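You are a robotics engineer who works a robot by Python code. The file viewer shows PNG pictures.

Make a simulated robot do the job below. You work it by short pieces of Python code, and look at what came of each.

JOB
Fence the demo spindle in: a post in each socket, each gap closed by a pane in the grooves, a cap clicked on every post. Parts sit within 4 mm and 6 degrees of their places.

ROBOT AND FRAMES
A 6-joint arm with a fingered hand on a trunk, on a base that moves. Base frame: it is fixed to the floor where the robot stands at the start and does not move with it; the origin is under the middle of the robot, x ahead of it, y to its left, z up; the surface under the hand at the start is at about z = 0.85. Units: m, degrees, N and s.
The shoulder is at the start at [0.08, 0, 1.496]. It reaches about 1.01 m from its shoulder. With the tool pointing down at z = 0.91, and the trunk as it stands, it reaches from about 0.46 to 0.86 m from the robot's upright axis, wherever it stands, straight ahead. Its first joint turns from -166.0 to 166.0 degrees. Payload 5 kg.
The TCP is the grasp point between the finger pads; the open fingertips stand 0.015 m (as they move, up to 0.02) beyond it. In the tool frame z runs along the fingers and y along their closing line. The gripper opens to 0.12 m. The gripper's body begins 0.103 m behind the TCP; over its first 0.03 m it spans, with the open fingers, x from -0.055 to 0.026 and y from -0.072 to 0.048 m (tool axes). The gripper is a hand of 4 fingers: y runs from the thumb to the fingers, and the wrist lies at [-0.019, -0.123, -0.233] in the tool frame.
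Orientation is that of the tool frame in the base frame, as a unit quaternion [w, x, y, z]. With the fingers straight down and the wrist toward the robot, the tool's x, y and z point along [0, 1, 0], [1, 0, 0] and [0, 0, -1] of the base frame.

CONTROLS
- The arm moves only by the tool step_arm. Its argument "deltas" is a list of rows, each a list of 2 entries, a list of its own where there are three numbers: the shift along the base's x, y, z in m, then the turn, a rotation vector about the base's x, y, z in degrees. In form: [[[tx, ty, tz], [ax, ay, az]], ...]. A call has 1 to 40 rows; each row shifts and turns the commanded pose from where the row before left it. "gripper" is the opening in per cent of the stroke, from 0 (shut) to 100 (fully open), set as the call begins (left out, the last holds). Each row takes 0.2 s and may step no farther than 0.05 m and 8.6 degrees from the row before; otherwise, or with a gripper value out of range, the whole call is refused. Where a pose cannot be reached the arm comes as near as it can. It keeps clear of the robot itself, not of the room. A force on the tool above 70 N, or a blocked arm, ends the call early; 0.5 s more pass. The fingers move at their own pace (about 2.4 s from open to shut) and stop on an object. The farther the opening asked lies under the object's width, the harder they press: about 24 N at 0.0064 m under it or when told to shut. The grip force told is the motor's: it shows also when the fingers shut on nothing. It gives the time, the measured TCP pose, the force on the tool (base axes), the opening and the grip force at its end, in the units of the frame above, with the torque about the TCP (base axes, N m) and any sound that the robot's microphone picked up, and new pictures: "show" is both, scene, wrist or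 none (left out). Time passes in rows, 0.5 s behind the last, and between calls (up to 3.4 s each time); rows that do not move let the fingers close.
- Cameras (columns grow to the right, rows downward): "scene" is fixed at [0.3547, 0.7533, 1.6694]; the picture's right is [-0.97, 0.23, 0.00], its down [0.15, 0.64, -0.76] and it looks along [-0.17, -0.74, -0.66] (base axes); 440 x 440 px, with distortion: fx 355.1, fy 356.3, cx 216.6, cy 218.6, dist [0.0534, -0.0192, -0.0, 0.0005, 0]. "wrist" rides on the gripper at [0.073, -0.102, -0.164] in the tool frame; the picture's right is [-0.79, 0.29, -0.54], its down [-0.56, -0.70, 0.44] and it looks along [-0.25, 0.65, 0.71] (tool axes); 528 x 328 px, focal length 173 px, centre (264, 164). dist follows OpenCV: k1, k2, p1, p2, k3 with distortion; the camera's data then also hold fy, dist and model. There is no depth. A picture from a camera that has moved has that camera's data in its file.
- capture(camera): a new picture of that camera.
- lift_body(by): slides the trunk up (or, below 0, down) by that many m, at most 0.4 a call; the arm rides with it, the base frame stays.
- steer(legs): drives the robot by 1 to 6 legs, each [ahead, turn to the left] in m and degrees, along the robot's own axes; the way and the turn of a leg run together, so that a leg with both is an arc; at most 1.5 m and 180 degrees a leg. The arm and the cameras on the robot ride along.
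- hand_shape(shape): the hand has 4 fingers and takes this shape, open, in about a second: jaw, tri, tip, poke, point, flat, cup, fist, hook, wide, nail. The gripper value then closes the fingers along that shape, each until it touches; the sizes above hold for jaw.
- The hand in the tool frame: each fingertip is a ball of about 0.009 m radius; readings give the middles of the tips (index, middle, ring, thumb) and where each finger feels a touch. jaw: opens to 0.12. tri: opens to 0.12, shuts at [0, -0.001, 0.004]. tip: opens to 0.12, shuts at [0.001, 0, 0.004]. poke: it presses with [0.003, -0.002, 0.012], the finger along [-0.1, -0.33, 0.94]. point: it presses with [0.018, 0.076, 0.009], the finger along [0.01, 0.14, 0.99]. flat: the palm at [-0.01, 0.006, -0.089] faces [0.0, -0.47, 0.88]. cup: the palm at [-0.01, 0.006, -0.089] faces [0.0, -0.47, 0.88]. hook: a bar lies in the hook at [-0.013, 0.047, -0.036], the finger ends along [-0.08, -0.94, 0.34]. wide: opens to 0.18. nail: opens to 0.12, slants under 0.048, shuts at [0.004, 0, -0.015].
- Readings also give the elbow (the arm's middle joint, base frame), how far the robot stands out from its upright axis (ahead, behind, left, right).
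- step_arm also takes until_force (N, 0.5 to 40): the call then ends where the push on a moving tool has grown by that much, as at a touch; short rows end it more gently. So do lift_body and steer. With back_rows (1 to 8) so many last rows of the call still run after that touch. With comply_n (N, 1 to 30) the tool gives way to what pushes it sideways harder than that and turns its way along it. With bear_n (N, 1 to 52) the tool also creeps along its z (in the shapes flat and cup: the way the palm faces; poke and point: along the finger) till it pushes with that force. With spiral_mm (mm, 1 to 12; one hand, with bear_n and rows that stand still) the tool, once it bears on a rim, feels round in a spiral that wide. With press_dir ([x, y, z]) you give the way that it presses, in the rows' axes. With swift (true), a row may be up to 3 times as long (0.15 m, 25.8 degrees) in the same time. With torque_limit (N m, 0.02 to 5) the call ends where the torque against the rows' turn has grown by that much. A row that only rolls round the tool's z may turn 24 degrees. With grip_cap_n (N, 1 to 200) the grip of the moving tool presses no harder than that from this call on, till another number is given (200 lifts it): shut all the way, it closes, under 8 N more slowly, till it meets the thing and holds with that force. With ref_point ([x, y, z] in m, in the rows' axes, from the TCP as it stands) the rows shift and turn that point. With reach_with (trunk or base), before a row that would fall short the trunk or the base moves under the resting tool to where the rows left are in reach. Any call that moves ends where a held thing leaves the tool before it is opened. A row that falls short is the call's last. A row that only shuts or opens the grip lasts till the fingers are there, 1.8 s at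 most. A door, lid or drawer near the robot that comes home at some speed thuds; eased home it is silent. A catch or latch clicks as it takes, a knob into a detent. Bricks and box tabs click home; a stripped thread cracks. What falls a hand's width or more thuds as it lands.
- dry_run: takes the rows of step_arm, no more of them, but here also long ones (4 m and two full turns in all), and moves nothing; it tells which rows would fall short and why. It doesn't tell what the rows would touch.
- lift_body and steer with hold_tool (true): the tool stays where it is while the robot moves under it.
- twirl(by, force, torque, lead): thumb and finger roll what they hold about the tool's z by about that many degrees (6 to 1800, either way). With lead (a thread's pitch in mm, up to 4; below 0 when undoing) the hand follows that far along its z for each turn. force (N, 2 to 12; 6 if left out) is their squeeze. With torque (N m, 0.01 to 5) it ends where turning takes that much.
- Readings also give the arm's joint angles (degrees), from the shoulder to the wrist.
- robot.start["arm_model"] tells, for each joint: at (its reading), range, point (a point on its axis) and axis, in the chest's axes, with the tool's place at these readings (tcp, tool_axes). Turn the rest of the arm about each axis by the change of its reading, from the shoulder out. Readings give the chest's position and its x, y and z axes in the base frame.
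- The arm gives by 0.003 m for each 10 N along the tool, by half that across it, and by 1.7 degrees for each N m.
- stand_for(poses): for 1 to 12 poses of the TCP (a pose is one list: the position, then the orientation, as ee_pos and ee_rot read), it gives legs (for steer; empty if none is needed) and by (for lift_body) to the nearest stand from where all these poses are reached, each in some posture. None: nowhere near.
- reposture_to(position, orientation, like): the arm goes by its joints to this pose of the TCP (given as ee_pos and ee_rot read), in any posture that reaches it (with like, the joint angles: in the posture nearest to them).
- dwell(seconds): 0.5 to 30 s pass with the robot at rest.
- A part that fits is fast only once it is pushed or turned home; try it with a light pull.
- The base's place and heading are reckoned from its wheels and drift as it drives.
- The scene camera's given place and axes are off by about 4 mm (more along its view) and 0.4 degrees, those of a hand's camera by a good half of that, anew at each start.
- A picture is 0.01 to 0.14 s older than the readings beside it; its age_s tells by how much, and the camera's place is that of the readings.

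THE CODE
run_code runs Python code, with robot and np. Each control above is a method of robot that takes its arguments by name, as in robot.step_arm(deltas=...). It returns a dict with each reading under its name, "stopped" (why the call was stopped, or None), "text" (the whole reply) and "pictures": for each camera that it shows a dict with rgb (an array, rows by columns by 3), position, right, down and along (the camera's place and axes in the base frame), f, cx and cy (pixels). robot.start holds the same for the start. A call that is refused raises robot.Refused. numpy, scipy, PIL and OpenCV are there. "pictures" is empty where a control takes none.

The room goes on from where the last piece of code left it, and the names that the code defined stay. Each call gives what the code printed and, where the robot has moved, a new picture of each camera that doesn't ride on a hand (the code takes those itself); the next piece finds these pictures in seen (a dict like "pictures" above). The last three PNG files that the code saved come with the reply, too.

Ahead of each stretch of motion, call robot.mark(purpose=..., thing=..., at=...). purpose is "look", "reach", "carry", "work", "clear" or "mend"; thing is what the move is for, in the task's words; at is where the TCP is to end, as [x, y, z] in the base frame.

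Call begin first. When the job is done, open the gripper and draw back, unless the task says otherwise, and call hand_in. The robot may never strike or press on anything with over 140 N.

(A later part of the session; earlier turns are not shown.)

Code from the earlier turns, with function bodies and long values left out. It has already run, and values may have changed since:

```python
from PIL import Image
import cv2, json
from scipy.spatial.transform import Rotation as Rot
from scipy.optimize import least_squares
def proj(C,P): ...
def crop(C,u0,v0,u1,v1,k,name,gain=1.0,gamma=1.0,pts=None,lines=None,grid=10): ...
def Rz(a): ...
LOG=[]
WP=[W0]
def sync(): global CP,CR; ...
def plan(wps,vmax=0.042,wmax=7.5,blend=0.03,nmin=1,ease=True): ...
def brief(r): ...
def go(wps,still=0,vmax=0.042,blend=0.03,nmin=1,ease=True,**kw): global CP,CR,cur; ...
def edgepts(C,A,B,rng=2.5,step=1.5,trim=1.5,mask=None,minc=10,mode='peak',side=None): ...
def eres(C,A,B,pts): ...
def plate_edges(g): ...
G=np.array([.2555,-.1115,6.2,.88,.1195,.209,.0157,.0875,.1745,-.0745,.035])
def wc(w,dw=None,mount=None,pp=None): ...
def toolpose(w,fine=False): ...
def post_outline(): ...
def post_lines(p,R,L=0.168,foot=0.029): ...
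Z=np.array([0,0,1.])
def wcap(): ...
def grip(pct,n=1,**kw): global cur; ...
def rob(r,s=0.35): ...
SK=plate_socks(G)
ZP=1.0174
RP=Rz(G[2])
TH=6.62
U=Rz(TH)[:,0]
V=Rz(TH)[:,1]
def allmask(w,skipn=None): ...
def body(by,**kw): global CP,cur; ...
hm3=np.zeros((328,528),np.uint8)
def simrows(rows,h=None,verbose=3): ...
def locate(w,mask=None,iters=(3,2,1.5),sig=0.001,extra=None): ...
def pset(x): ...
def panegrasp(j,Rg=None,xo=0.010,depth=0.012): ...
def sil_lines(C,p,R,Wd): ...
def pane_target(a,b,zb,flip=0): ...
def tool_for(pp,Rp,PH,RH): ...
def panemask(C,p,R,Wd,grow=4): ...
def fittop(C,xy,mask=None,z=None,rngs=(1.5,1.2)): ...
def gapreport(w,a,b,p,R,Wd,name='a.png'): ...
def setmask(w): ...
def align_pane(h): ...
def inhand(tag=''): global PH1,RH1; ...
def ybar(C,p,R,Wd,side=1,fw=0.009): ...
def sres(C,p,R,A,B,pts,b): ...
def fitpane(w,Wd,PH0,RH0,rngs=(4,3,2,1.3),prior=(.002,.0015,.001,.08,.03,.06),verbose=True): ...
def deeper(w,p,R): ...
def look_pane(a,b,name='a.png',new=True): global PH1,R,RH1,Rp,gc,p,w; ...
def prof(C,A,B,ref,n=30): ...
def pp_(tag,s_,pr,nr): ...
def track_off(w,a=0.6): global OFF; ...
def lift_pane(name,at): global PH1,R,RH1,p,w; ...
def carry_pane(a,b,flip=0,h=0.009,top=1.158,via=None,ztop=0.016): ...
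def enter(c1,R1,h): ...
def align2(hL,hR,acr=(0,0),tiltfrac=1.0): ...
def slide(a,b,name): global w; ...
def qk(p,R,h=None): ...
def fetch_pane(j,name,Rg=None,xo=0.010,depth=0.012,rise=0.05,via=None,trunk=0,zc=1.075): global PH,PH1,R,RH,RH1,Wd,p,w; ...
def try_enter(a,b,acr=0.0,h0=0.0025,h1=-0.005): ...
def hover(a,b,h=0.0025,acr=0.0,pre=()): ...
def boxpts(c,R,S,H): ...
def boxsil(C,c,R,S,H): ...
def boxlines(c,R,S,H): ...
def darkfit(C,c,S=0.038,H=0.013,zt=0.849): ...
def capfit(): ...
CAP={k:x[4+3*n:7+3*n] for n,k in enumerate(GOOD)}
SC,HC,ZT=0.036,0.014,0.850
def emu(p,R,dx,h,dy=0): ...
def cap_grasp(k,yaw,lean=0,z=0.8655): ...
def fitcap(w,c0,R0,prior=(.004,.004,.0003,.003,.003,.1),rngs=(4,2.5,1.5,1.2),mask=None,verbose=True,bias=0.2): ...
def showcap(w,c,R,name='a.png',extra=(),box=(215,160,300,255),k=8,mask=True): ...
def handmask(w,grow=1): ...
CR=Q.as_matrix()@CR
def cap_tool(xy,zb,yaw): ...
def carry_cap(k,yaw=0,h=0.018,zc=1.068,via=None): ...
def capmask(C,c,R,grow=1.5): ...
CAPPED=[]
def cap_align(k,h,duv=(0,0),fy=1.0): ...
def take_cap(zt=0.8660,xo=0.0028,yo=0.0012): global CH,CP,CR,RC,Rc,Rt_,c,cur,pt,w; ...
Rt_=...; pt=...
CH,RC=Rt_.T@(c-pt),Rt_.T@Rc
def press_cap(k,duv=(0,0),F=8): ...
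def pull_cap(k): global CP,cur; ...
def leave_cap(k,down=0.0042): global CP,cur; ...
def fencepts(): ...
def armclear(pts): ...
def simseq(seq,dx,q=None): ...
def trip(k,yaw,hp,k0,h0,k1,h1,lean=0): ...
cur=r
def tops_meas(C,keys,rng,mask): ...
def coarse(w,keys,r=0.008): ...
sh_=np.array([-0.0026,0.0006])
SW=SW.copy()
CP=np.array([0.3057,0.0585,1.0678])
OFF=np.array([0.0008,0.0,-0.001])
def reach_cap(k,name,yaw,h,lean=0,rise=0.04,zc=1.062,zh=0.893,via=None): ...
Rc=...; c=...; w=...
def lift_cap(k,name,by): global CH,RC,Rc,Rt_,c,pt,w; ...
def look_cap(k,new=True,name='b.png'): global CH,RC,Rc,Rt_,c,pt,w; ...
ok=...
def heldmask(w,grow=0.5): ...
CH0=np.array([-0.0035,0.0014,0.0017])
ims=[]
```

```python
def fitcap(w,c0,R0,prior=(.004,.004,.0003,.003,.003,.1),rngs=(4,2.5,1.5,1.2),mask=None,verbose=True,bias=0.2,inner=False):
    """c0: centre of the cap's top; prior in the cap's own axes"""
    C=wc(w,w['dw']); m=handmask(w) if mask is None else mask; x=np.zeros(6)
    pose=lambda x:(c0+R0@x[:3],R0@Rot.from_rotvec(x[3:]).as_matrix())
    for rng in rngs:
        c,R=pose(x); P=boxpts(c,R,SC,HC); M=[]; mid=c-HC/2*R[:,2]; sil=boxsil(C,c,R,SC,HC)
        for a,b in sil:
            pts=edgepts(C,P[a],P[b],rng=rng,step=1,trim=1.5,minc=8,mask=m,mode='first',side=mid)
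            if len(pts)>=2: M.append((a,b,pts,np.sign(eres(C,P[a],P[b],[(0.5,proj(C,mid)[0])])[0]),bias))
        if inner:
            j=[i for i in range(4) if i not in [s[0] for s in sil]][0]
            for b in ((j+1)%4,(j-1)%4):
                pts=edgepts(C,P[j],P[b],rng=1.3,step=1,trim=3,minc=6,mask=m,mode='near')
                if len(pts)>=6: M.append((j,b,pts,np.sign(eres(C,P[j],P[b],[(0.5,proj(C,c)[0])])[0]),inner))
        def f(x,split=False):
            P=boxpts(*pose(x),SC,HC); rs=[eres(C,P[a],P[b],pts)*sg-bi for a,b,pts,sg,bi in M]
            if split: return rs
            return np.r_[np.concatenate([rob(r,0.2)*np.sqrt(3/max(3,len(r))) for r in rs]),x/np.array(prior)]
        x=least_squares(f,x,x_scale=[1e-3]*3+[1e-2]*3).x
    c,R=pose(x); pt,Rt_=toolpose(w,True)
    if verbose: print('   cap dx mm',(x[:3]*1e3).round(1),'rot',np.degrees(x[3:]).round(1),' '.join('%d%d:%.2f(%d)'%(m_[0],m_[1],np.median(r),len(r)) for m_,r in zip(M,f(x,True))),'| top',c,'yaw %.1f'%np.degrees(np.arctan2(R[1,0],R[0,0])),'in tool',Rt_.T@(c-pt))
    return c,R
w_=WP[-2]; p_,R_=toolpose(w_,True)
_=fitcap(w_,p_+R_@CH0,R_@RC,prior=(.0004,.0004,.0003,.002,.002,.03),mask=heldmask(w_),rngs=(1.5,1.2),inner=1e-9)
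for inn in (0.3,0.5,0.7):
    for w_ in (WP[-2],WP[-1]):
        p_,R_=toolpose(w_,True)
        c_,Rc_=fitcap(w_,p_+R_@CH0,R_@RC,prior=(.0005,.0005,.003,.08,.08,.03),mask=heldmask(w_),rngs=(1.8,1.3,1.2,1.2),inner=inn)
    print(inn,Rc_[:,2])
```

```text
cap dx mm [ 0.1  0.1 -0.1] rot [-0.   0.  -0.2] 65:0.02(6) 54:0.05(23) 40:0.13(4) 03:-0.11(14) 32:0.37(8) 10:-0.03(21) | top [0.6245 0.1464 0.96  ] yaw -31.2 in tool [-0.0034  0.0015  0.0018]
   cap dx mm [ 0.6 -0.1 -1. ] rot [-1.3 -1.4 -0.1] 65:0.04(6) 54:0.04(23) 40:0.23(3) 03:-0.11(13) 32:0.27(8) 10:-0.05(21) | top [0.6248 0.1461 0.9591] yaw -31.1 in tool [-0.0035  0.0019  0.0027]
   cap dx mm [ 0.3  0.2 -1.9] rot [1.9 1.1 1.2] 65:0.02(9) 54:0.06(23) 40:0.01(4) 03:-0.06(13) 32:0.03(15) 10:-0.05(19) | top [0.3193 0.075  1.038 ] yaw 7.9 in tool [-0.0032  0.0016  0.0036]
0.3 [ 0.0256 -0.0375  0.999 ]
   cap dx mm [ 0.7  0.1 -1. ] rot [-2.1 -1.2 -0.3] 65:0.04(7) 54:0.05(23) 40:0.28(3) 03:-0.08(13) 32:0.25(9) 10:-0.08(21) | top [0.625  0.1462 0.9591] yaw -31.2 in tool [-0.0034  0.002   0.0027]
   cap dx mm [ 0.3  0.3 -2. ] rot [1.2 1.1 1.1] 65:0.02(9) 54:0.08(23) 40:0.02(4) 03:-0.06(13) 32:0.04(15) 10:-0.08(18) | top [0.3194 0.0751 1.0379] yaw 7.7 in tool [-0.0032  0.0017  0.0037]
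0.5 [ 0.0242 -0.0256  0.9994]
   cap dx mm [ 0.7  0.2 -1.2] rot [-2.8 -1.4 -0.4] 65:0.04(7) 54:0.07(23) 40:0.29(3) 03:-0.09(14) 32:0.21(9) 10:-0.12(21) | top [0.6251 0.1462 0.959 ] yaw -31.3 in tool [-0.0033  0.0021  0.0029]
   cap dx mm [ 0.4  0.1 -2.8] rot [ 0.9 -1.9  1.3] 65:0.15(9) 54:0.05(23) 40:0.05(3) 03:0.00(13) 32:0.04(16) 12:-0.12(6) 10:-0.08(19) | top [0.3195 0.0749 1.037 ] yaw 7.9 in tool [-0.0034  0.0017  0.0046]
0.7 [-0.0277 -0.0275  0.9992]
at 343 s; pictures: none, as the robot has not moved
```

```python
w=WP[-1]; pt,Rt_=toolpose(w,True)
c,Rc=fitcap(w,pt+Rt_@CH0,Rt_@RC,prior=(.0005,.0005,.003,.08,.025,.03),mask=heldmask(w),rngs=(1.8,1.3,1.2,1.2),inner=1e-9); CH,RC=Rt_.T@(c-pt),Rt_.T@Rc
b=c-HC*Rc[:,2]; print(Rc[:,2],(b[:2]-SK['C'])@np.c_[U[:2],V[:2]]*1e3,(b[2]-ZP)*1e3)
def look_cap(k,new=True,name='b.png'):
    global w,c,Rc,CH,RC,pt,Rt_
    keys=[q for q in SK if q!=k and q not in CAPPED]
    if new:
        w=wcap(); locate(w,allmask(w)|setmask(w)|handmask(w,3),sig=0.0015)
    pt,Rt_=toolpose(w,True); C=wc(w,w['dw'])
    c,Rc=fitcap(w,pt+Rt_@CH,Rt_@RC,prior=(.0006,.0006,.0006,.03,.015,.03),mask=heldmask(w),rngs=(1.6,1.2),inner=1e-9); CH,RC=Rt_.T@(c-pt),Rt_.T@Rc
    m=handmask(w,1)|capmask(C,c,Rc)|hm3
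    for q in keys:
        t=fittop(C,SK[q],m)
        if t is not None: d=t[0]-SK[q]; print('   post',q,'off u,v %.1f %.1f yaw %.1f n %d'%(d@U[:2]*1e3,d@V[:2]*1e3,t[1],t[2]))
    b=c-HC*Rc[:,2]; d=b[:2]-SK[k]; yaw=(np.degrees(np.arctan2(Rc[1,0],Rc[0,0]))-TH+45)%90-45
    print('   cap rim vs post',k,'u %.1f v %.1f h %.1f yaw %.1f'%(d@U[:2]*1e3,d@V[:2]*1e3,(b[2]-ZP)*1e3,yaw),'up',Rc[:,2])
    o=post_outline(); Ls=[post_lines(np.r_[SK[k],ZP],RP)[0]]+[np.array([np.r_[SK[k]+Rz(TH)[:2,:2]@o[i],z] for z in(ZP,0.88)]) for i in (5,12,17)]+[np.array([A,B]) for A,B,_,n in plate_edges(G) if n[0]=='P']
    showcap(w,c,Rc,name,extra=Ls,mask=False,box=(195,165,290,250))
ok=press_cap('C',duv=(0.0,-0.0002))
```

```text
cap dx mm [ 0.2  0.1 -1.8] rot [3.  0.6 1.5] 65:0.02(8) 54:0.01(23) 40:0.00(4) 03:-0.02(14) 32:-0.00(15) 10:-0.01(19) | top [0.3193 0.0748 1.038 ] yaw 8.1 in tool [-0.0034  0.0015  0.0036]
[ 0.019  -0.0573  0.9982] [-1.5113  2.2818] 6.65416567131194
   corr mm [ 1.5 -1.3 -4.8]
t 346.2 pos [0.3167, 0.0782, 1.0287] yaw 5.6 z [ 0.036 -0.062 -0.997] F [0.2, -0.2, 2.2] T [-0.03, 0.04, 0.02] w 0.0301 gf 20.2 | STOP: stopped in row 13: the force on the tool changed by as much as was asked; the commanded pose now lies on the row's line, as far along as the tool got
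     touch: [[0.0085, 0.0175, 0.0039], [-0.014, 0.0179, 0.0032], -, [0.0, -0.0188, 0.004]]
     joints allow a turn about the tool's z of: [50.0, -90.0]
     heard: snap
     stopped in row 13: the force on the tool changed by as much as was asked; the commanded pose now lies on the row's line, as far along as the tool got
   cam tool [0.3181 0.0782 1.029 ] yaw 5.55 [ 0.0342 -0.061  -0.9975] -cmd mm [1.4 0.  0.3]
   located: dw mm [0.4 1.1 0.1] [ 0.04 -0.02 -0.03] n 42 med 0.05 tool [0.3185 0.0793 1.0291] -cmd [1.8 1.1 0.4] [ 0.0346 -0.0604 -0.9976] yaw 5.52
   cap dx mm [-0.2  0.4 -0.4] rot [-0.6 -0.1 -1.5] 65:0.01(8) 54:-0.02(23) 40:0.03(4) 03:0.03(13) 32:-0.00(14) 10:-0.01(18) | top [0.3203 0.0763 1.0255] yaw 6.1 in tool [-0.003   0.0013  0.0039]
   post B off u,v 0.9 -2.2 yaw 7.0 n 15
   cap rim vs post C u -0.2 v 2.6 h -5.9 yaw -0.6 up [-0.002   0.015   0.9999]
snap True depth -5.9
at 346 s; pictures: scene, b.png
```

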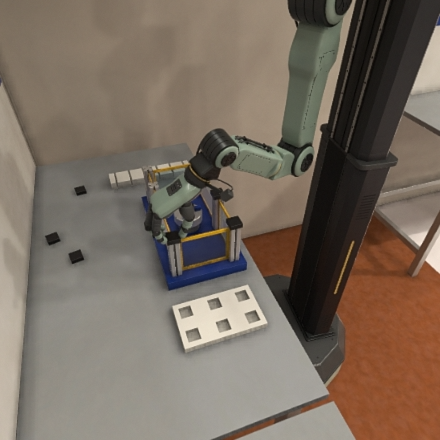

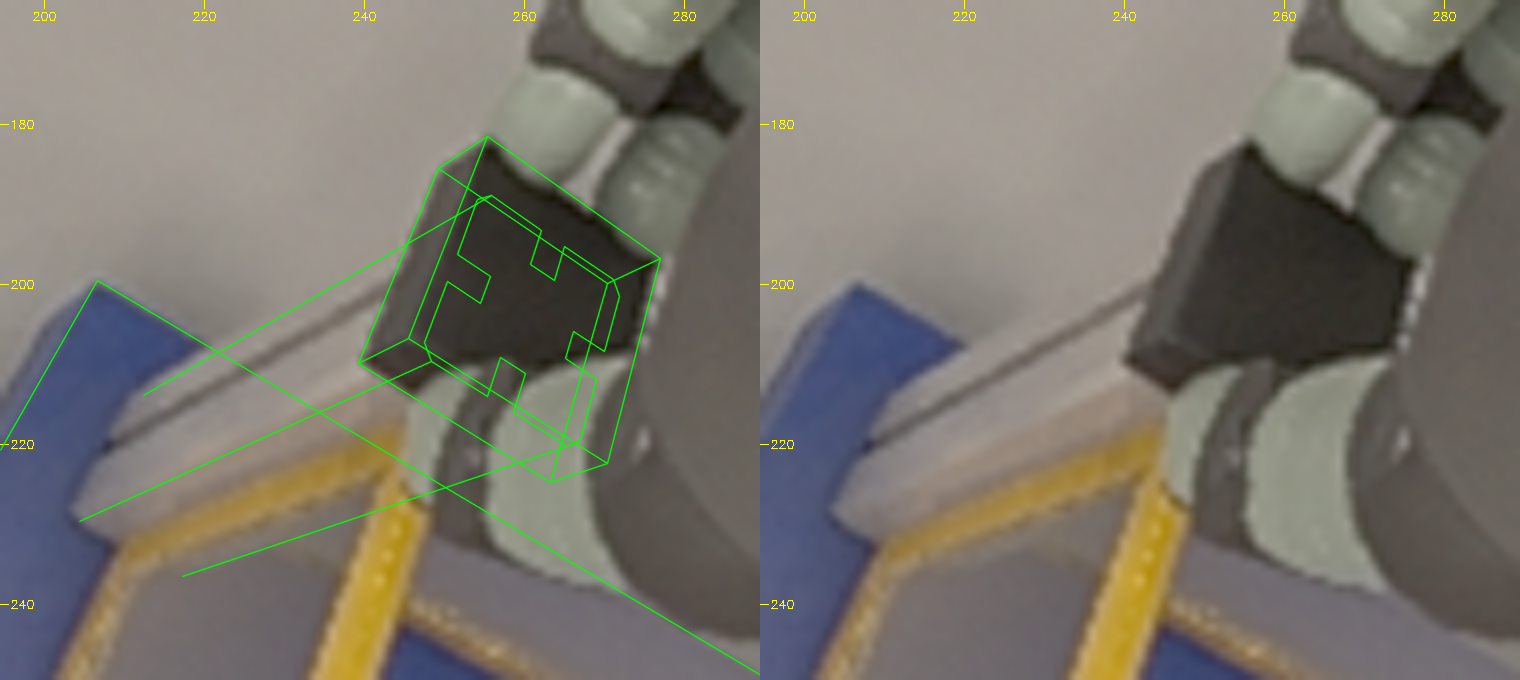

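```python
r=robot.step_arm(deltas=[[[0,0,0],[0,0,0]]]*5,bear_n=9,press_dir=[0,0,-1]); cur=r; LOG.append(r); brief(r); sync(); look_cap('C',name='a.png')
robot.mark(purpose='work',thing='try the cap with a light pull',at=(CP+0.002*Z).tolist())
r=robot.step_arm(deltas=[[[0,0,0.002],[0,0,0]]]*3+[[[0,0,0],[0,0,0]]]*4); cur=r; LOG.append(r); brief(r); sync(); look_cap('C')
```

```text
t 347.3 pos [0.3192, 0.0779, 1.0276] yaw 5.4 z [ 0.038 -0.059 -0.998] F [0.0, -0.3, 8.2] T [-0.02, 0.06, -0.02] w 0.0306 gf 20.0 | STOP: None
     mean force: [-0.13, -0.67, 6.85]
     touch: [[0.0078, 0.017, 0.0041], [-0.0143, 0.0178, 0.0045], -, [0.0002, -0.0186, 0.004]]
     joints allow a turn about the tool's z of: [50.0, -90.0]
   cam tool [0.3184 0.0785 1.0285] yaw 5.49 [ 0.0377 -0.0577 -0.9976] -cmd mm [-0.8  0.6  0.9]
   located: dw mm [0.2 0.5 0. ] [ 0.02 -0.01 -0.02] n 42 med 0.07 tool [0.3186 0.0791 1.0285] -cmd [-0.6  1.2  0.9] [ 0.0379 -0.0574 -0.9976] yaw 5.47
   cap dx mm [ 0.2 -0.3  0.3] rot [-0.2 -0.1 -0.2] 65:-0.01(8) 54:-0.01(23) 40:0.02(4) 03:-0.04(14) 32:-0.02(14) 10:0.00(20) | top [0.3205 0.0757 1.0251] yaw 5.8 in tool [-0.0033  0.0015  0.0036]
   post B off u,v 0.6 -2.1 yaw 6.9 n 16
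   cap rim vs post C u 0.1 v 2.0 h -6.2 yaw -0.8 up [-0.0083  0.0151  0.9999]
t 348.8 pos [0.3177, 0.08, 1.0292] yaw 5.5 z [ 0.034 -0.061 -0.998] F [-0.5, 0.2, -1.3] T [0.0, 0.0, 0.0] w 0.0302 gf 19.0 | STOP: None
     mean force: [-0.26, 0.17, -1.2]
     touch: [[0.0075, 0.017, 0.0045], [-0.014, 0.0177, 0.0033], -, [-0.0005, -0.019, 0.0042]]
     joints allow a turn about the tool's z of: [50.0, -90.0]
   cam tool [0.3179 0.0778 1.0292] yaw 5.52 [ 0.0351 -0.0611 -0.9975] -cmd mm [ 0.2 -2.2 -0. ]
   located: dw mm [0.5 0.9 0.1] [ 0.03 -0.02 -0.02] n 42 med 0.06 tool [0.3184 0.0787 1.0293] -cmd [ 0.7 -1.3  0.1] [ 0.0355 -0.0606 -0.9975] yaw 5.50
   cap dx mm [-0.3  0.2 -0.4] rot [ 0.2 -0.4  0.4] 65:0.06(8) 54:0.00(23) 40:0.01(4) 03:0.02(13) 32:0.02(14) 12:-0.15(6) 10:0.02(19) | top [0.3201 0.0756 1.0255] yaw 6.3 in tool [-0.0031  0.0013  0.004 ]
   post B off u,v 0.7 -2.0 yaw 7.0 n 16
   cap rim vs post C u -0.3 v 1.9 h -5.9 yaw -0.3 up [-0.0122  0.0138  0.9998]
at 349 s; pictures: scene, a.png, b.png
```

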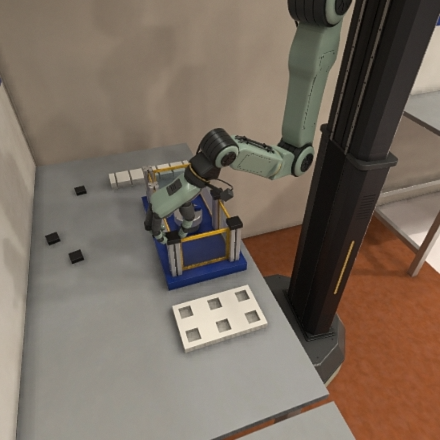

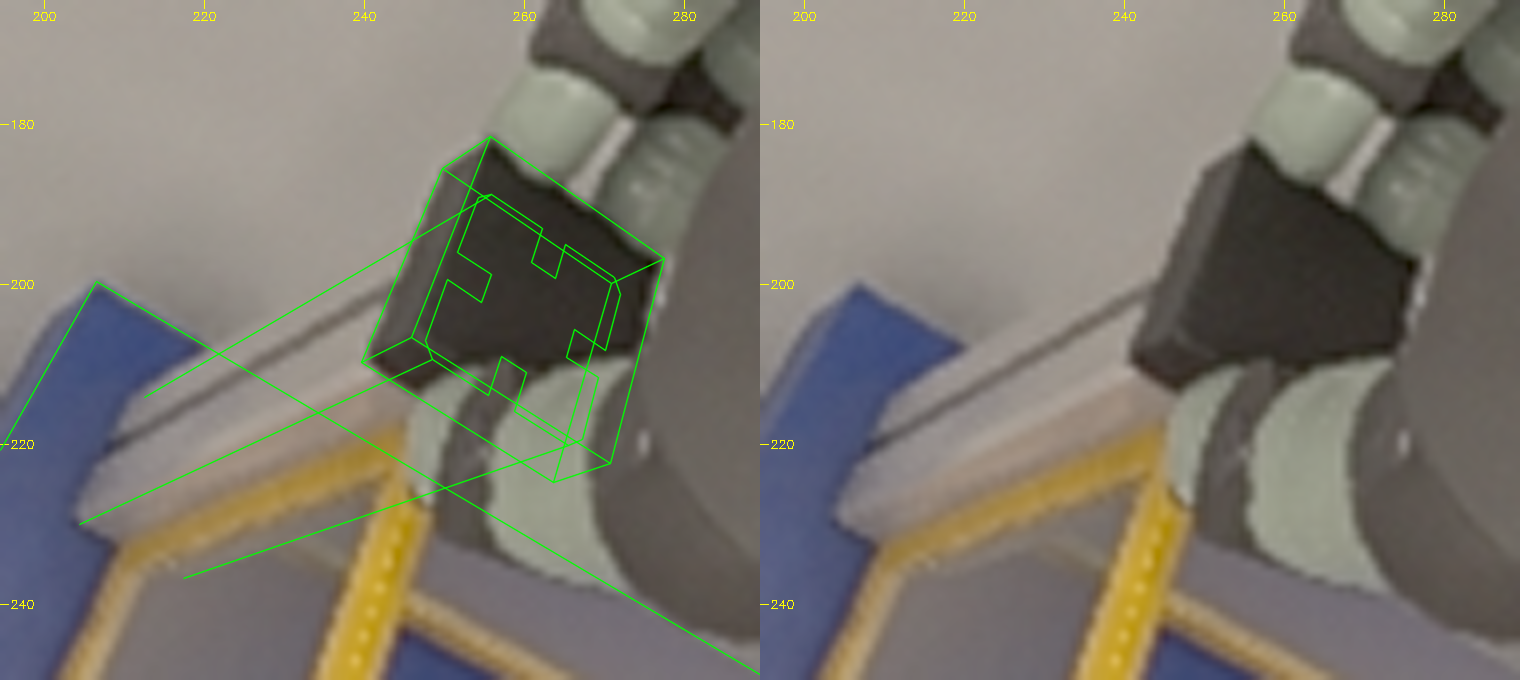

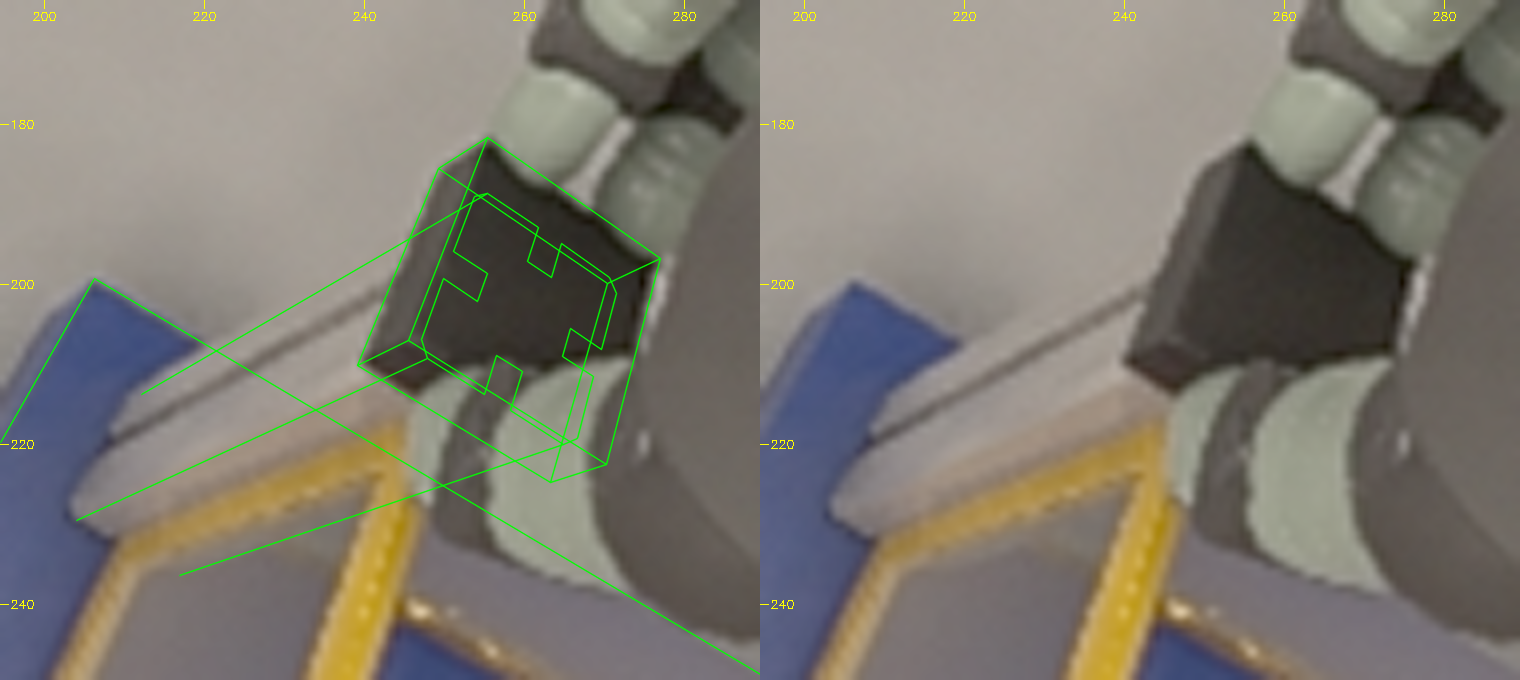

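```python
ok=leave_cap('C',down=0.0028)
OFF=np.array([-0.0003,0.0008,-0.0006]); PIT=-0.2
if ok:
    ok=reach_cap(3,'cap behind the fence',18,1.52,rise=0.03); print(ok)
    if ok: w=wcap(); c,Rc=fitcap(w,np.r_[CAP[3][:2],ZT+HC],Rz(CAP[3][2])); showcap(w,c,Rc)
```

```text
t 349.5 pos [0.3169, 0.077, 1.0286] yaw 5.6 z [ 0.037 -0.06  -0.997] F [-0.8, 0.8, 3.4] T [-0.02, 0.03, 0.0] w 0.0305 gf 20.0 | STOP: None
     touch: [[0.0083, 0.0176, 0.0038], [-0.014, 0.0177, 0.0036], -, [-0.0007, -0.0194, 0.005]]
     joints allow a turn about the tool's z of: [50.0, -90.0]
t 351.0 pos [0.317, 0.0781, 1.027] yaw 5.5 z [ 0.037 -0.061 -0.997] F [0.1, 0.6, 0.1] T [0.02, -0.01, -0.02] w 0.0527 gf 0.1 | STOP: None
     mean force: [0.1, -0.17, 1.35]
     joints allow a turn about the tool's z of: [50.0, -90.0]
     tips [[0.0076, 0.0355, 0.0047], [-0.0153, 0.0345, 0.0049], [-0.0358, 0.0361, -0.0002], [0.0002, -0.0371, 0.0023]]
t 352.0 pos [0.3179, 0.0772, 1.0576] yaw 5.5 z [ 0.037 -0.061 -0.997] F [-0.3, 0.6, 0.5] T [-0.01, 0.02, 0.02] w 0.0529 gf 0.1 | STOP: None
     joints allow a turn about the tool's z of: [50.0, -80.0]
     err mm [ 0.2 -2.8  1.2] J [-30.4, -3.4, 0.0, 131.0, -18.5, -92.6, 17.8]
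arm axis to fence 0.098 last elbow 48.6
t 354.9 pos [0.6096, -0.0766, 0.8936] yaw 17.7 z [ 0.  0. -1.] F [-0.5, -1.4, 0.7] T [0.0, -0.03, -0.04] w 0.0532 gf 0.1 | STOP: None
     joints allow a turn about the tool's z of: [80.0, -30.0]
     err mm [-1.1 -3.6  1.3] J [4.2, 30.1, 0.0, 56.2, 16.1, -52.3, -27.1]
True
   cam tool [ 0.6109 -0.0754  0.8936] yaw 17.85 [ 0.0008  0.0049 -1.    ] -cmd mm [ 0.2 -2.4  1.3]
   cap dx mm [-0.3  1.   0.2] rot [ 0.  -0.   0.1] 65:-0.08(16) 54:-0.25(22) 40:0.02(2) 03:-0.12(22) 32:-0.20(17) | top [ 0.6108 -0.0741  0.8642] yaw 18.3 in tool [0.0011 0.0002 0.0294]
at 355 s; pictures: scene, a.png
```

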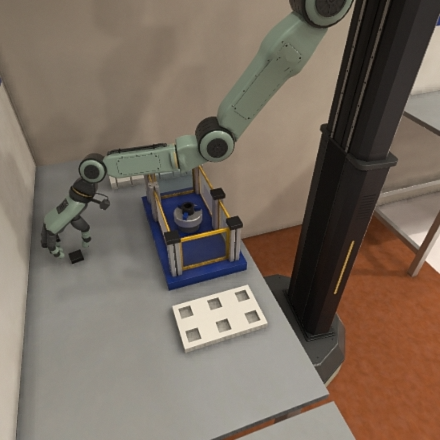

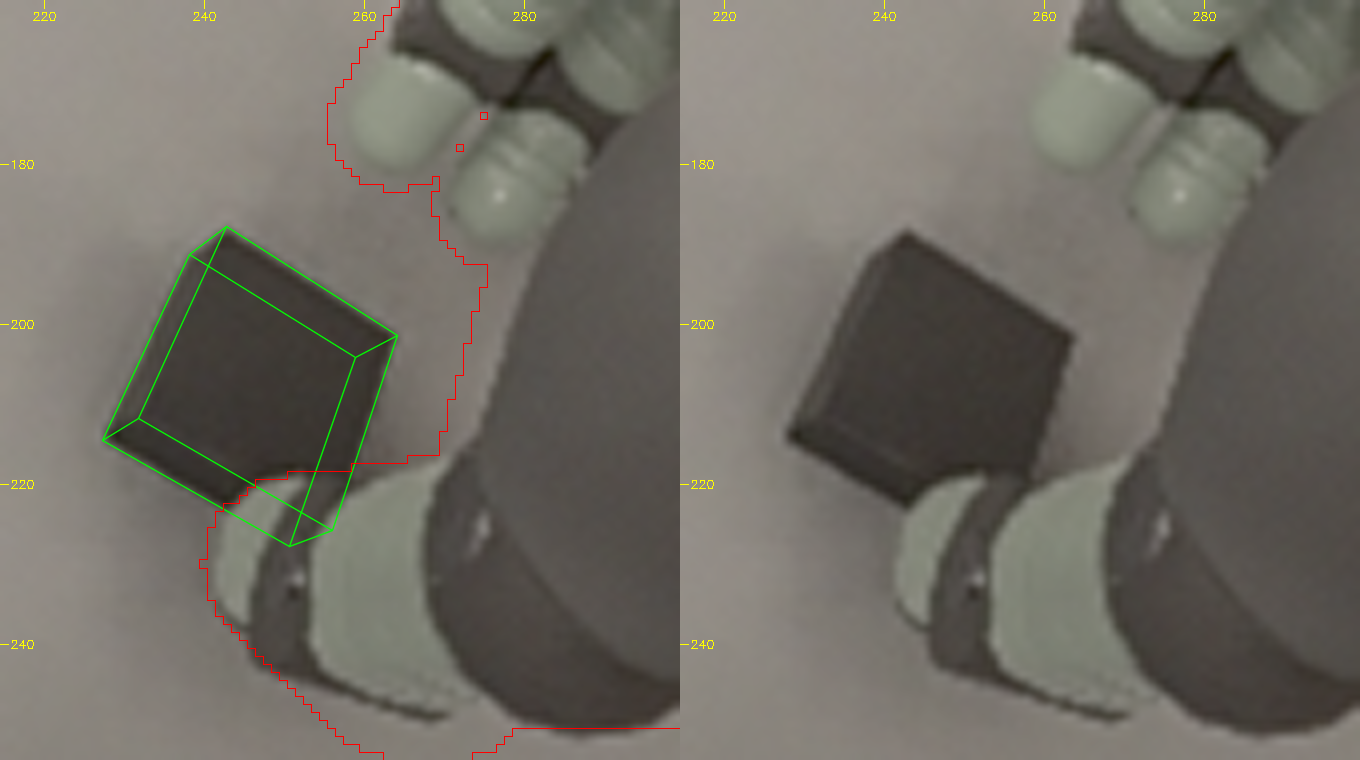

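```python
CP=CP+np.array([-0.0003,-0.003,0.0017])
GF=16
def take_cap(zt=0.8651,xo=0.0028,yo=0.0012):
    global w,c,Rc,CH,RC,pt,Rt_,cur,CP,CR
    pt,Rt_=toolpose(w,True)
    ey=(np.degrees(np.arctan2(Rc[1,0],Rc[0,0])-np.arctan2(Rt_[1,1],Rt_[0,1]))+45)%90-45
    tg=c[:2]+(xo*Rt_[:,0]-yo*Rt_[:,1])[:2]; z0=(pt[2]+cur['ee_pos'][2]+CP[2]-0.0005)/3
    d=np.r_[tg-pt[:2],zt-z0]; print('   shift mm',(d*1e3).round(1),'turn %.1f'%ey)
    fr=(0.3,0.35,0.22,0.09,0.04); fx=(0.5,0.5,0,0,0)
    rows=[[[d[0]*b,d[1]*b,d[2]*a],[0,0,ey*b]] for a,b in zip(fr,fx)]
    r=robot.step_arm(deltas=rows); cur=r; LOG.append(r); brief(r); CP=CP+d; CR=Rz(ey)@CR
    if r['stopped'] or r['contact_force'][2]>5: return False
    w=wcap(); c,Rc=fitcap(w,c,Rc); pt,Rt_=toolpose(w,True); q=Rt_.T@(c-pt)
    if abs(q[0]+xo)>0.003 or abs(q[1]-yo)>0.004 or not -0.002<q[2]<0.002: print('CHECK'); showcap(w,c,Rc); return False
    r=grip(0,grip_cap_n=GF)
    w=wcap(); c,Rc=fitcap(w,c,Rc,prior=(.004,.004,.0003,.003,.003,.1),mask=heldmask(w),rngs=(2.5,1.5,1.2)); pt,Rt_=toolpose(w,True); CH,RC=Rt_.T@(c-pt),Rt_.T@Rc
    showcap(w,c,Rc,mask=False)
    return 0.027<r['grip_width']<0.035 and r['grip_force']>12
ok=take_cap(); print(ok,CH)
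if ok: ok=lift_cap('B','cap to the far middle post',0)
if ok: ok=carry_cap('B',h=0.008,zc=1.062)
if ok: look_cap('B')
```

```text
shift mm [ -2.1   3.5 -28.5] turn 0.4
t 356.2 pos [0.6083, -0.0713, 0.8651] yaw 18.4 z [ 0.001  0.002 -1.   ] F [-1.2, -0.2, 0.8] T [0.01, -0.03, 0.02] w 0.0532 gf 0.0 | STOP: None
     touch: [[0.0127, 0.0374, 0.0149], -, -, -]
     joints allow a turn about the tool's z of: [80.0, -30.0]
   cam tool [ 0.6099 -0.0718  0.8643] yaw 18.37 [ 0.0006  0.0026 -1.    ] -cmd mm [ 1.6  0.7 -1.3]
   cap dx mm [-0.  -0.9 -0. ] rot [ 0.  -0.  -0.2] 65:-0.00(15) 54:-0.08(23) 40:0.05(3) 03:-0.03(20) | top [ 0.611  -0.075   0.8642] yaw 18.1 in tool [-0.0034  0.      0.0001]
t 357.1 pos [0.6083, -0.0714, 0.8653] yaw 18.1 z [ 0.003  0.    -1.   ] F [0.9, 0.1, 2.1] T [0.09, -0.04, -0.04] w 0.0369 gf 0.0 | STOP: None
     mean force: [0.3, 0.13, 1.51]
     touch: [[0.0132, 0.0284, 0.0151], [-0.0148, 0.0165, 0.005], -, [0.0019, -0.0283, 0.0099]]
     joints allow a turn about the tool's z of: [80.0, -30.0]
     tips [[0.0077, 0.0264, 0.0046], [-0.0134, 0.0248, 0.0044], [-0.036, 0.0255, -0.0006], [-0.0001, -0.0297, 0.0029]]
   cam tool [ 0.6098 -0.0718  0.8644] yaw 18.33 [ 0.0013  0.0032 -1.    ] -cmd mm [ 1.5  0.6 -1.1]
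   cap dx mm [-0.4  0.1  0. ] rot [ 0.  -0.  -0.5] 65:-0.04(8) 54:-0.06(23) 40:0.10(3) 03:-0.05(11) | top [ 0.6106 -0.075   0.8642] yaw 17.6 in tool [-0.0033 -0.0002  0.0002]
False [-0.0033 -0.0002  0.0002]
at 357 s; pictures: scene, a.png
```

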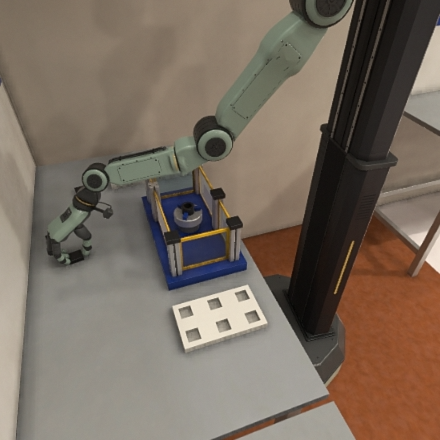

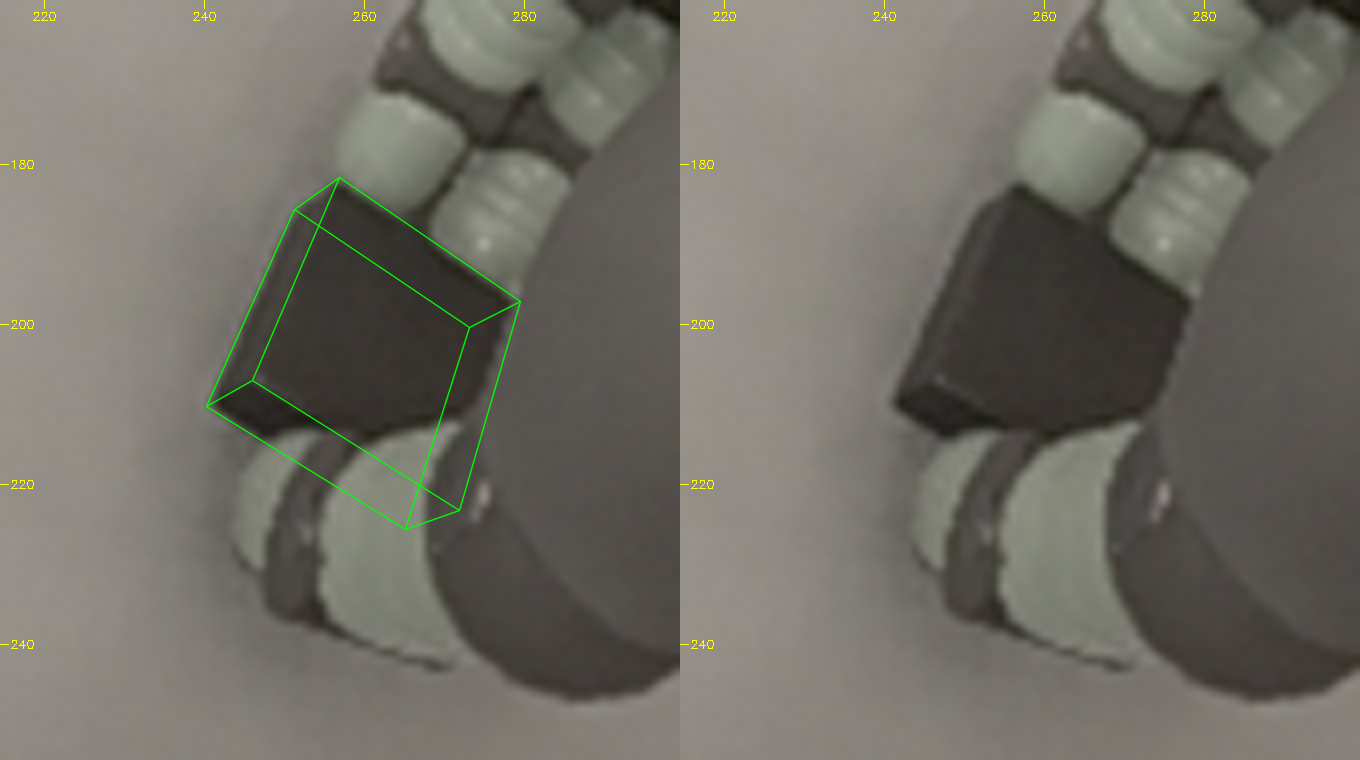

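```python
r=robot.step_arm(deltas=[[[0,0,0.0003],[0,0,0]]]+[[[0,0,0],[0,0,0]]]*2,gripper=0,grip_cap_n=GF); cur=r; LOG.append(r); brief(r); CP=CP+0.0003*Z; print(r['fingertips'])
w=wcap(); c,Rc=fitcap(w,c,Rc,prior=(.004,.004,.0003,.003,.003,.1),mask=heldmask(w),rngs=(2.5,1.5,1.2)); pt,Rt_=toolpose(w,True); CH,RC=Rt_.T@(c-pt),Rt_.T@Rc; showcap(w,c,Rc,mask=False)
ok=0.027<r['grip_width']<0.035 and r['grip_force']>12
if ok: ok=lift_cap('B','cap to the far middle post',0)
if ok: ok=carry_cap('B',h=0.008,zc=1.062)
if ok: look_cap('B')
```

```text
t 358.1 pos [0.6085, -0.0716, 0.8656] yaw 18.1 z [ 0.003  0.    -1.   ] F [1.3, 0.0, 3.2] T [0.02, -0.07, -0.04] w 0.0288 gf 16.1 | STOP: None
     mean force: [0.32, -0.32, 2.63]
     touch: [[0.009, 0.0179, 0.0068], [-0.0142, 0.016, 0.0044], -, [-0.0002, -0.0199, 0.0034]]
     joints allow a turn about the tool's z of: [80.0, -30.0]
[[0.0084, 0.0237, 0.0053], [-0.0151, 0.0224, 0.0048], [-0.0349, 0.0149, 0.0004], [0.0002, -0.0289, 0.0035]]
   cam tool [ 0.61   -0.0721  0.8647] yaw 18.31 [ 0.0021  0.0031 -1.    ] -cmd mm [ 1.7  0.3 -1.1]
   cap dx mm [-0.1 -0.3 -0. ] rot [ 0.  -0.  -0.4] 65:0.00(7) 54:-0.06(23) 40:0.05(3) 03:-0.07(16) 32:0.11(2) | top [ 0.6107 -0.0753  0.8642] yaw 17.1 in tool [-0.0032 -0.0004  0.0006]
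t 359.4 pos [0.6086, -0.0724, 0.914] yaw 18.2 z [-0.     0.003 -1.   ] F [-0.3, -0.5, -0.4] T [0.01, -0.01, 0.04] w 0.0281 gf 16.4 | STOP: None
     touch: [[0.0083, 0.0172, 0.0053], [-0.0148, 0.0158, 0.0046], -, [0.0, -0.0199, 0.0035]]
     joints allow a turn about the tool's z of: [90.0, -40.0]
     err mm [ 0.3  0.  -1.8] J [3.9, 29.1, 0.0, 61.4, 15.4, -56.4, -25.9]
   cam tool [ 0.6072 -0.0713  0.9135] yaw 18.28 [-0.0001  0.0044 -1.    ] -cmd mm [-1.   1.2 -2.3]
   cap dx mm [-0.2  0.  -0. ] rot [ 0.1  0.2 -0.1] 65:0.05(8) 54:-0.07(23) 40:0.07(3) 03:0.06(15) 32:0.02(2) | top [ 0.6077 -0.0745  0.9129] yaw 17.0 in tool [-0.0032 -0.0006  0.0006]
J6 min -92.7 elbow 66.4 126.5
t 362.1 pos [0.351, -0.1712, 1.04] yaw 7.5 z [-0.     0.006 -1.   ] F [0.6, -0.2, 0.2] T [0.0, 0.0, 0.0] w 0.0281 gf 16.6 | STOP: None
     touch: [[0.0079, 0.0156, 0.0041], [-0.0137, 0.0159, 0.0051], -, [0.0007, -0.0215, 0.0044]]
     joints allow a turn about the tool's z of: [90.0, -50.0]
     err mm [ 1.   1.2 -0.6] J [20.3, -2.3, 0.0, 126.9, 16.2, -90.7, -21.8]
   cam tool [ 0.351  -0.1701  1.04  ] yaw 7.52 [ 0.0016  0.0076 -1.    ] -cmd mm [ 1.   2.3 -0.6]
   nothing to locate by
   cap dx mm [-0.2 -0.2 -0.1] rot [0.3 0.3 0.1] 65:-0.01(8) 54:-0.09(23) 40:0.07(4) 03:-0.01(14) 32:0.02(2) 12:0.07(6) 10:-0.00(19) | top [ 0.3507 -0.1735  1.0393] yaw 6.4 in tool [-0.0033 -0.0008  0.0007]
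   post A off u,v -0.8 -1.5 yaw 6.9 n 10
   cap rim vs post B u 1.1 v 1.3 h 7.9 yaw -0.2 up [ 0.0102 -0.0116  0.9999]
at 362 s; pictures: scene, a.png, b.png
```

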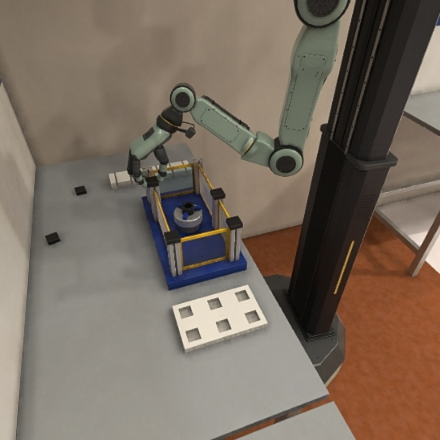

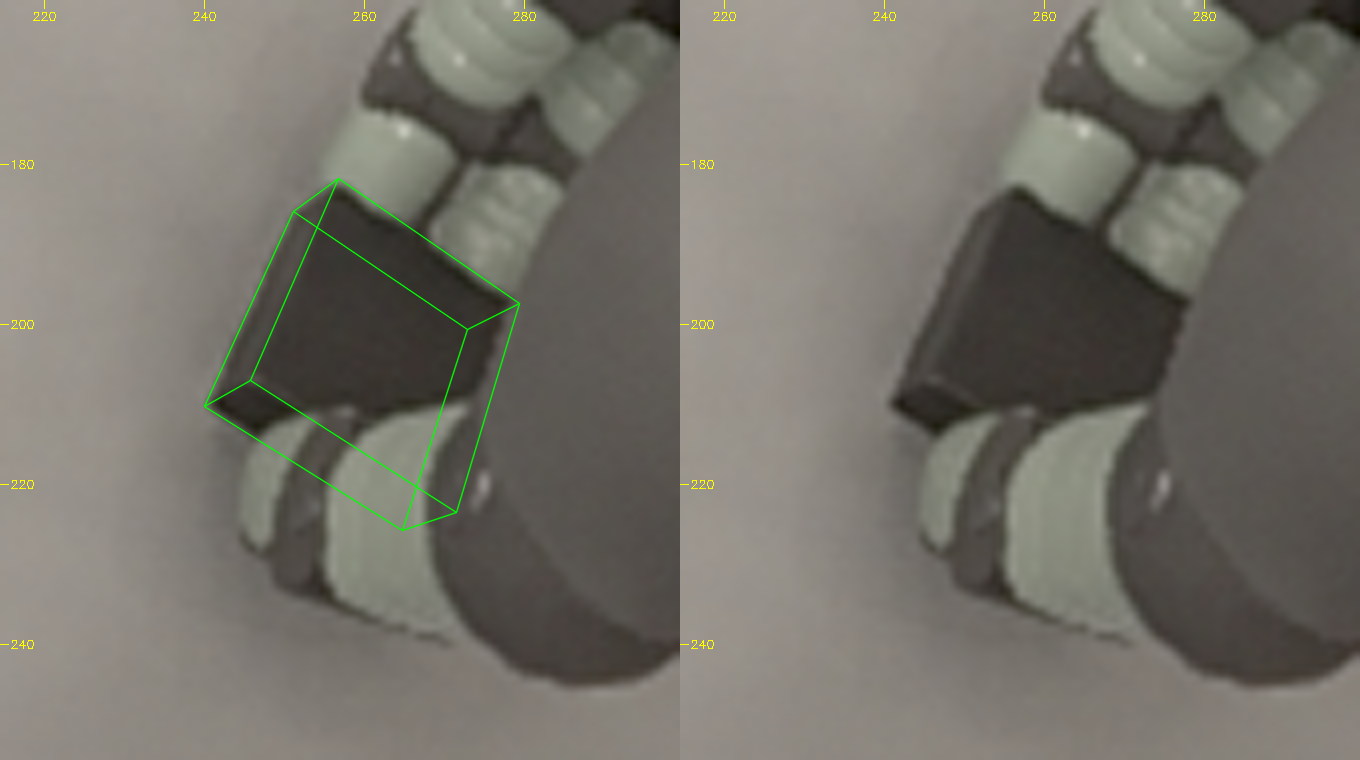

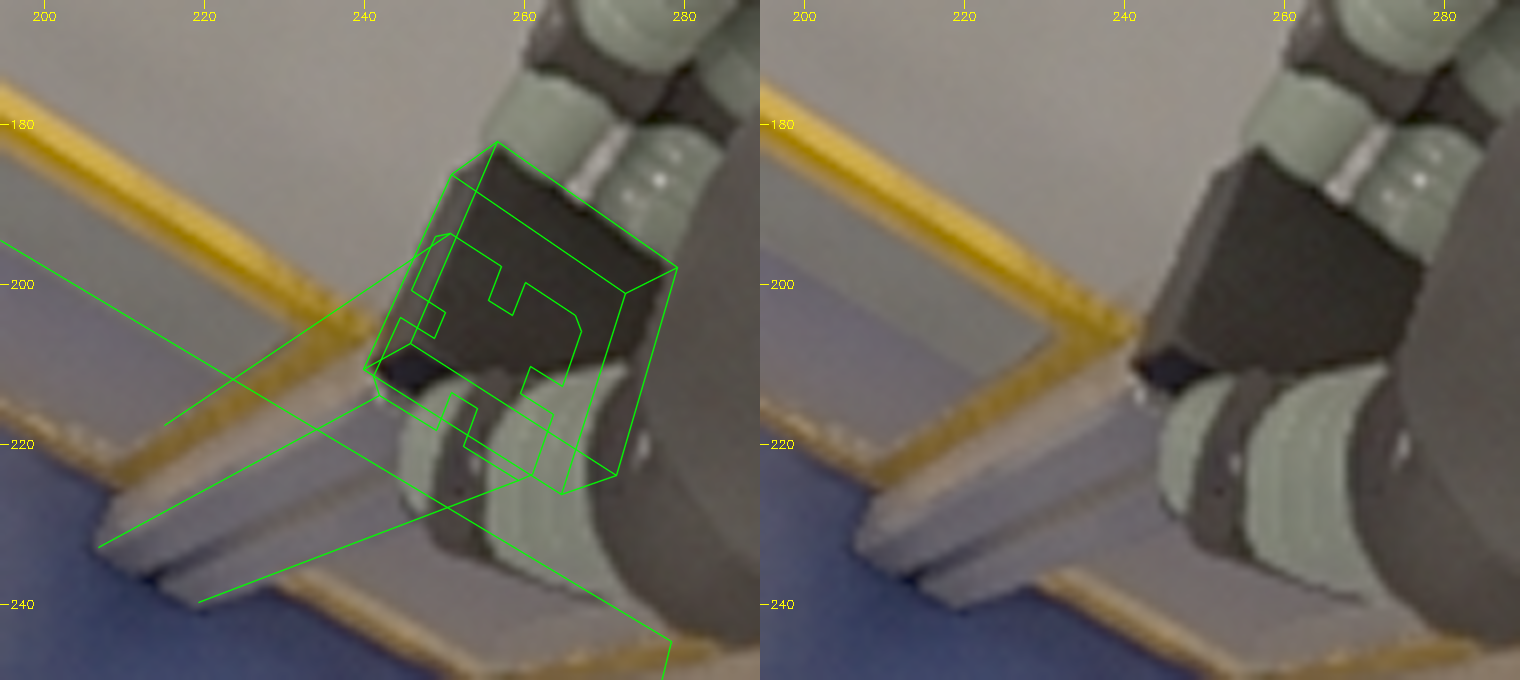

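```python
C=wc(w,w['dw']); crop(C,60,60,420,328,3,'c.png',gamma=0.7,grid=20,lines=[post_lines(np.r_[SK[k],ZP],RP)[0] for k in SK]+boxlines(np.r_[SK['C'],1.0242],RP,SC,HC))
u,v=proj(C,np.r_[SK['A'],ZP])[0].astype(int)
a=np.vstack([crop(C,u-22,v-20,u+22,v+20,12,None,gamma=0.7,lines=[post_lines(np.r_[SK['A'],ZP],RP)[0]]),crop(C,u-22,v-20,u+22,v+20,12,None,gamma=0.7)])
o=post_outline(); Ls=[post_lines(np.r_[SK['B'],z],RP)[0] for z in (ZP,0.8801)]+[np.array([np.r_[SK['B']+Rz(TH)[:2,:2]@o[i],z] for z in(ZP,0.88)]) for i in (11,12,13,16,17)]
b=np.vstack([crop(C,200,202,256,242,12,None,gamma=0.7,lines=Ls),crop(C,200,202,256,242,12,None,gamma=0.7)])
Image.fromarray(np.hstack([a,b])).save('a.png')
```

```text
at 362 s; pictures: c.png, a.png
```

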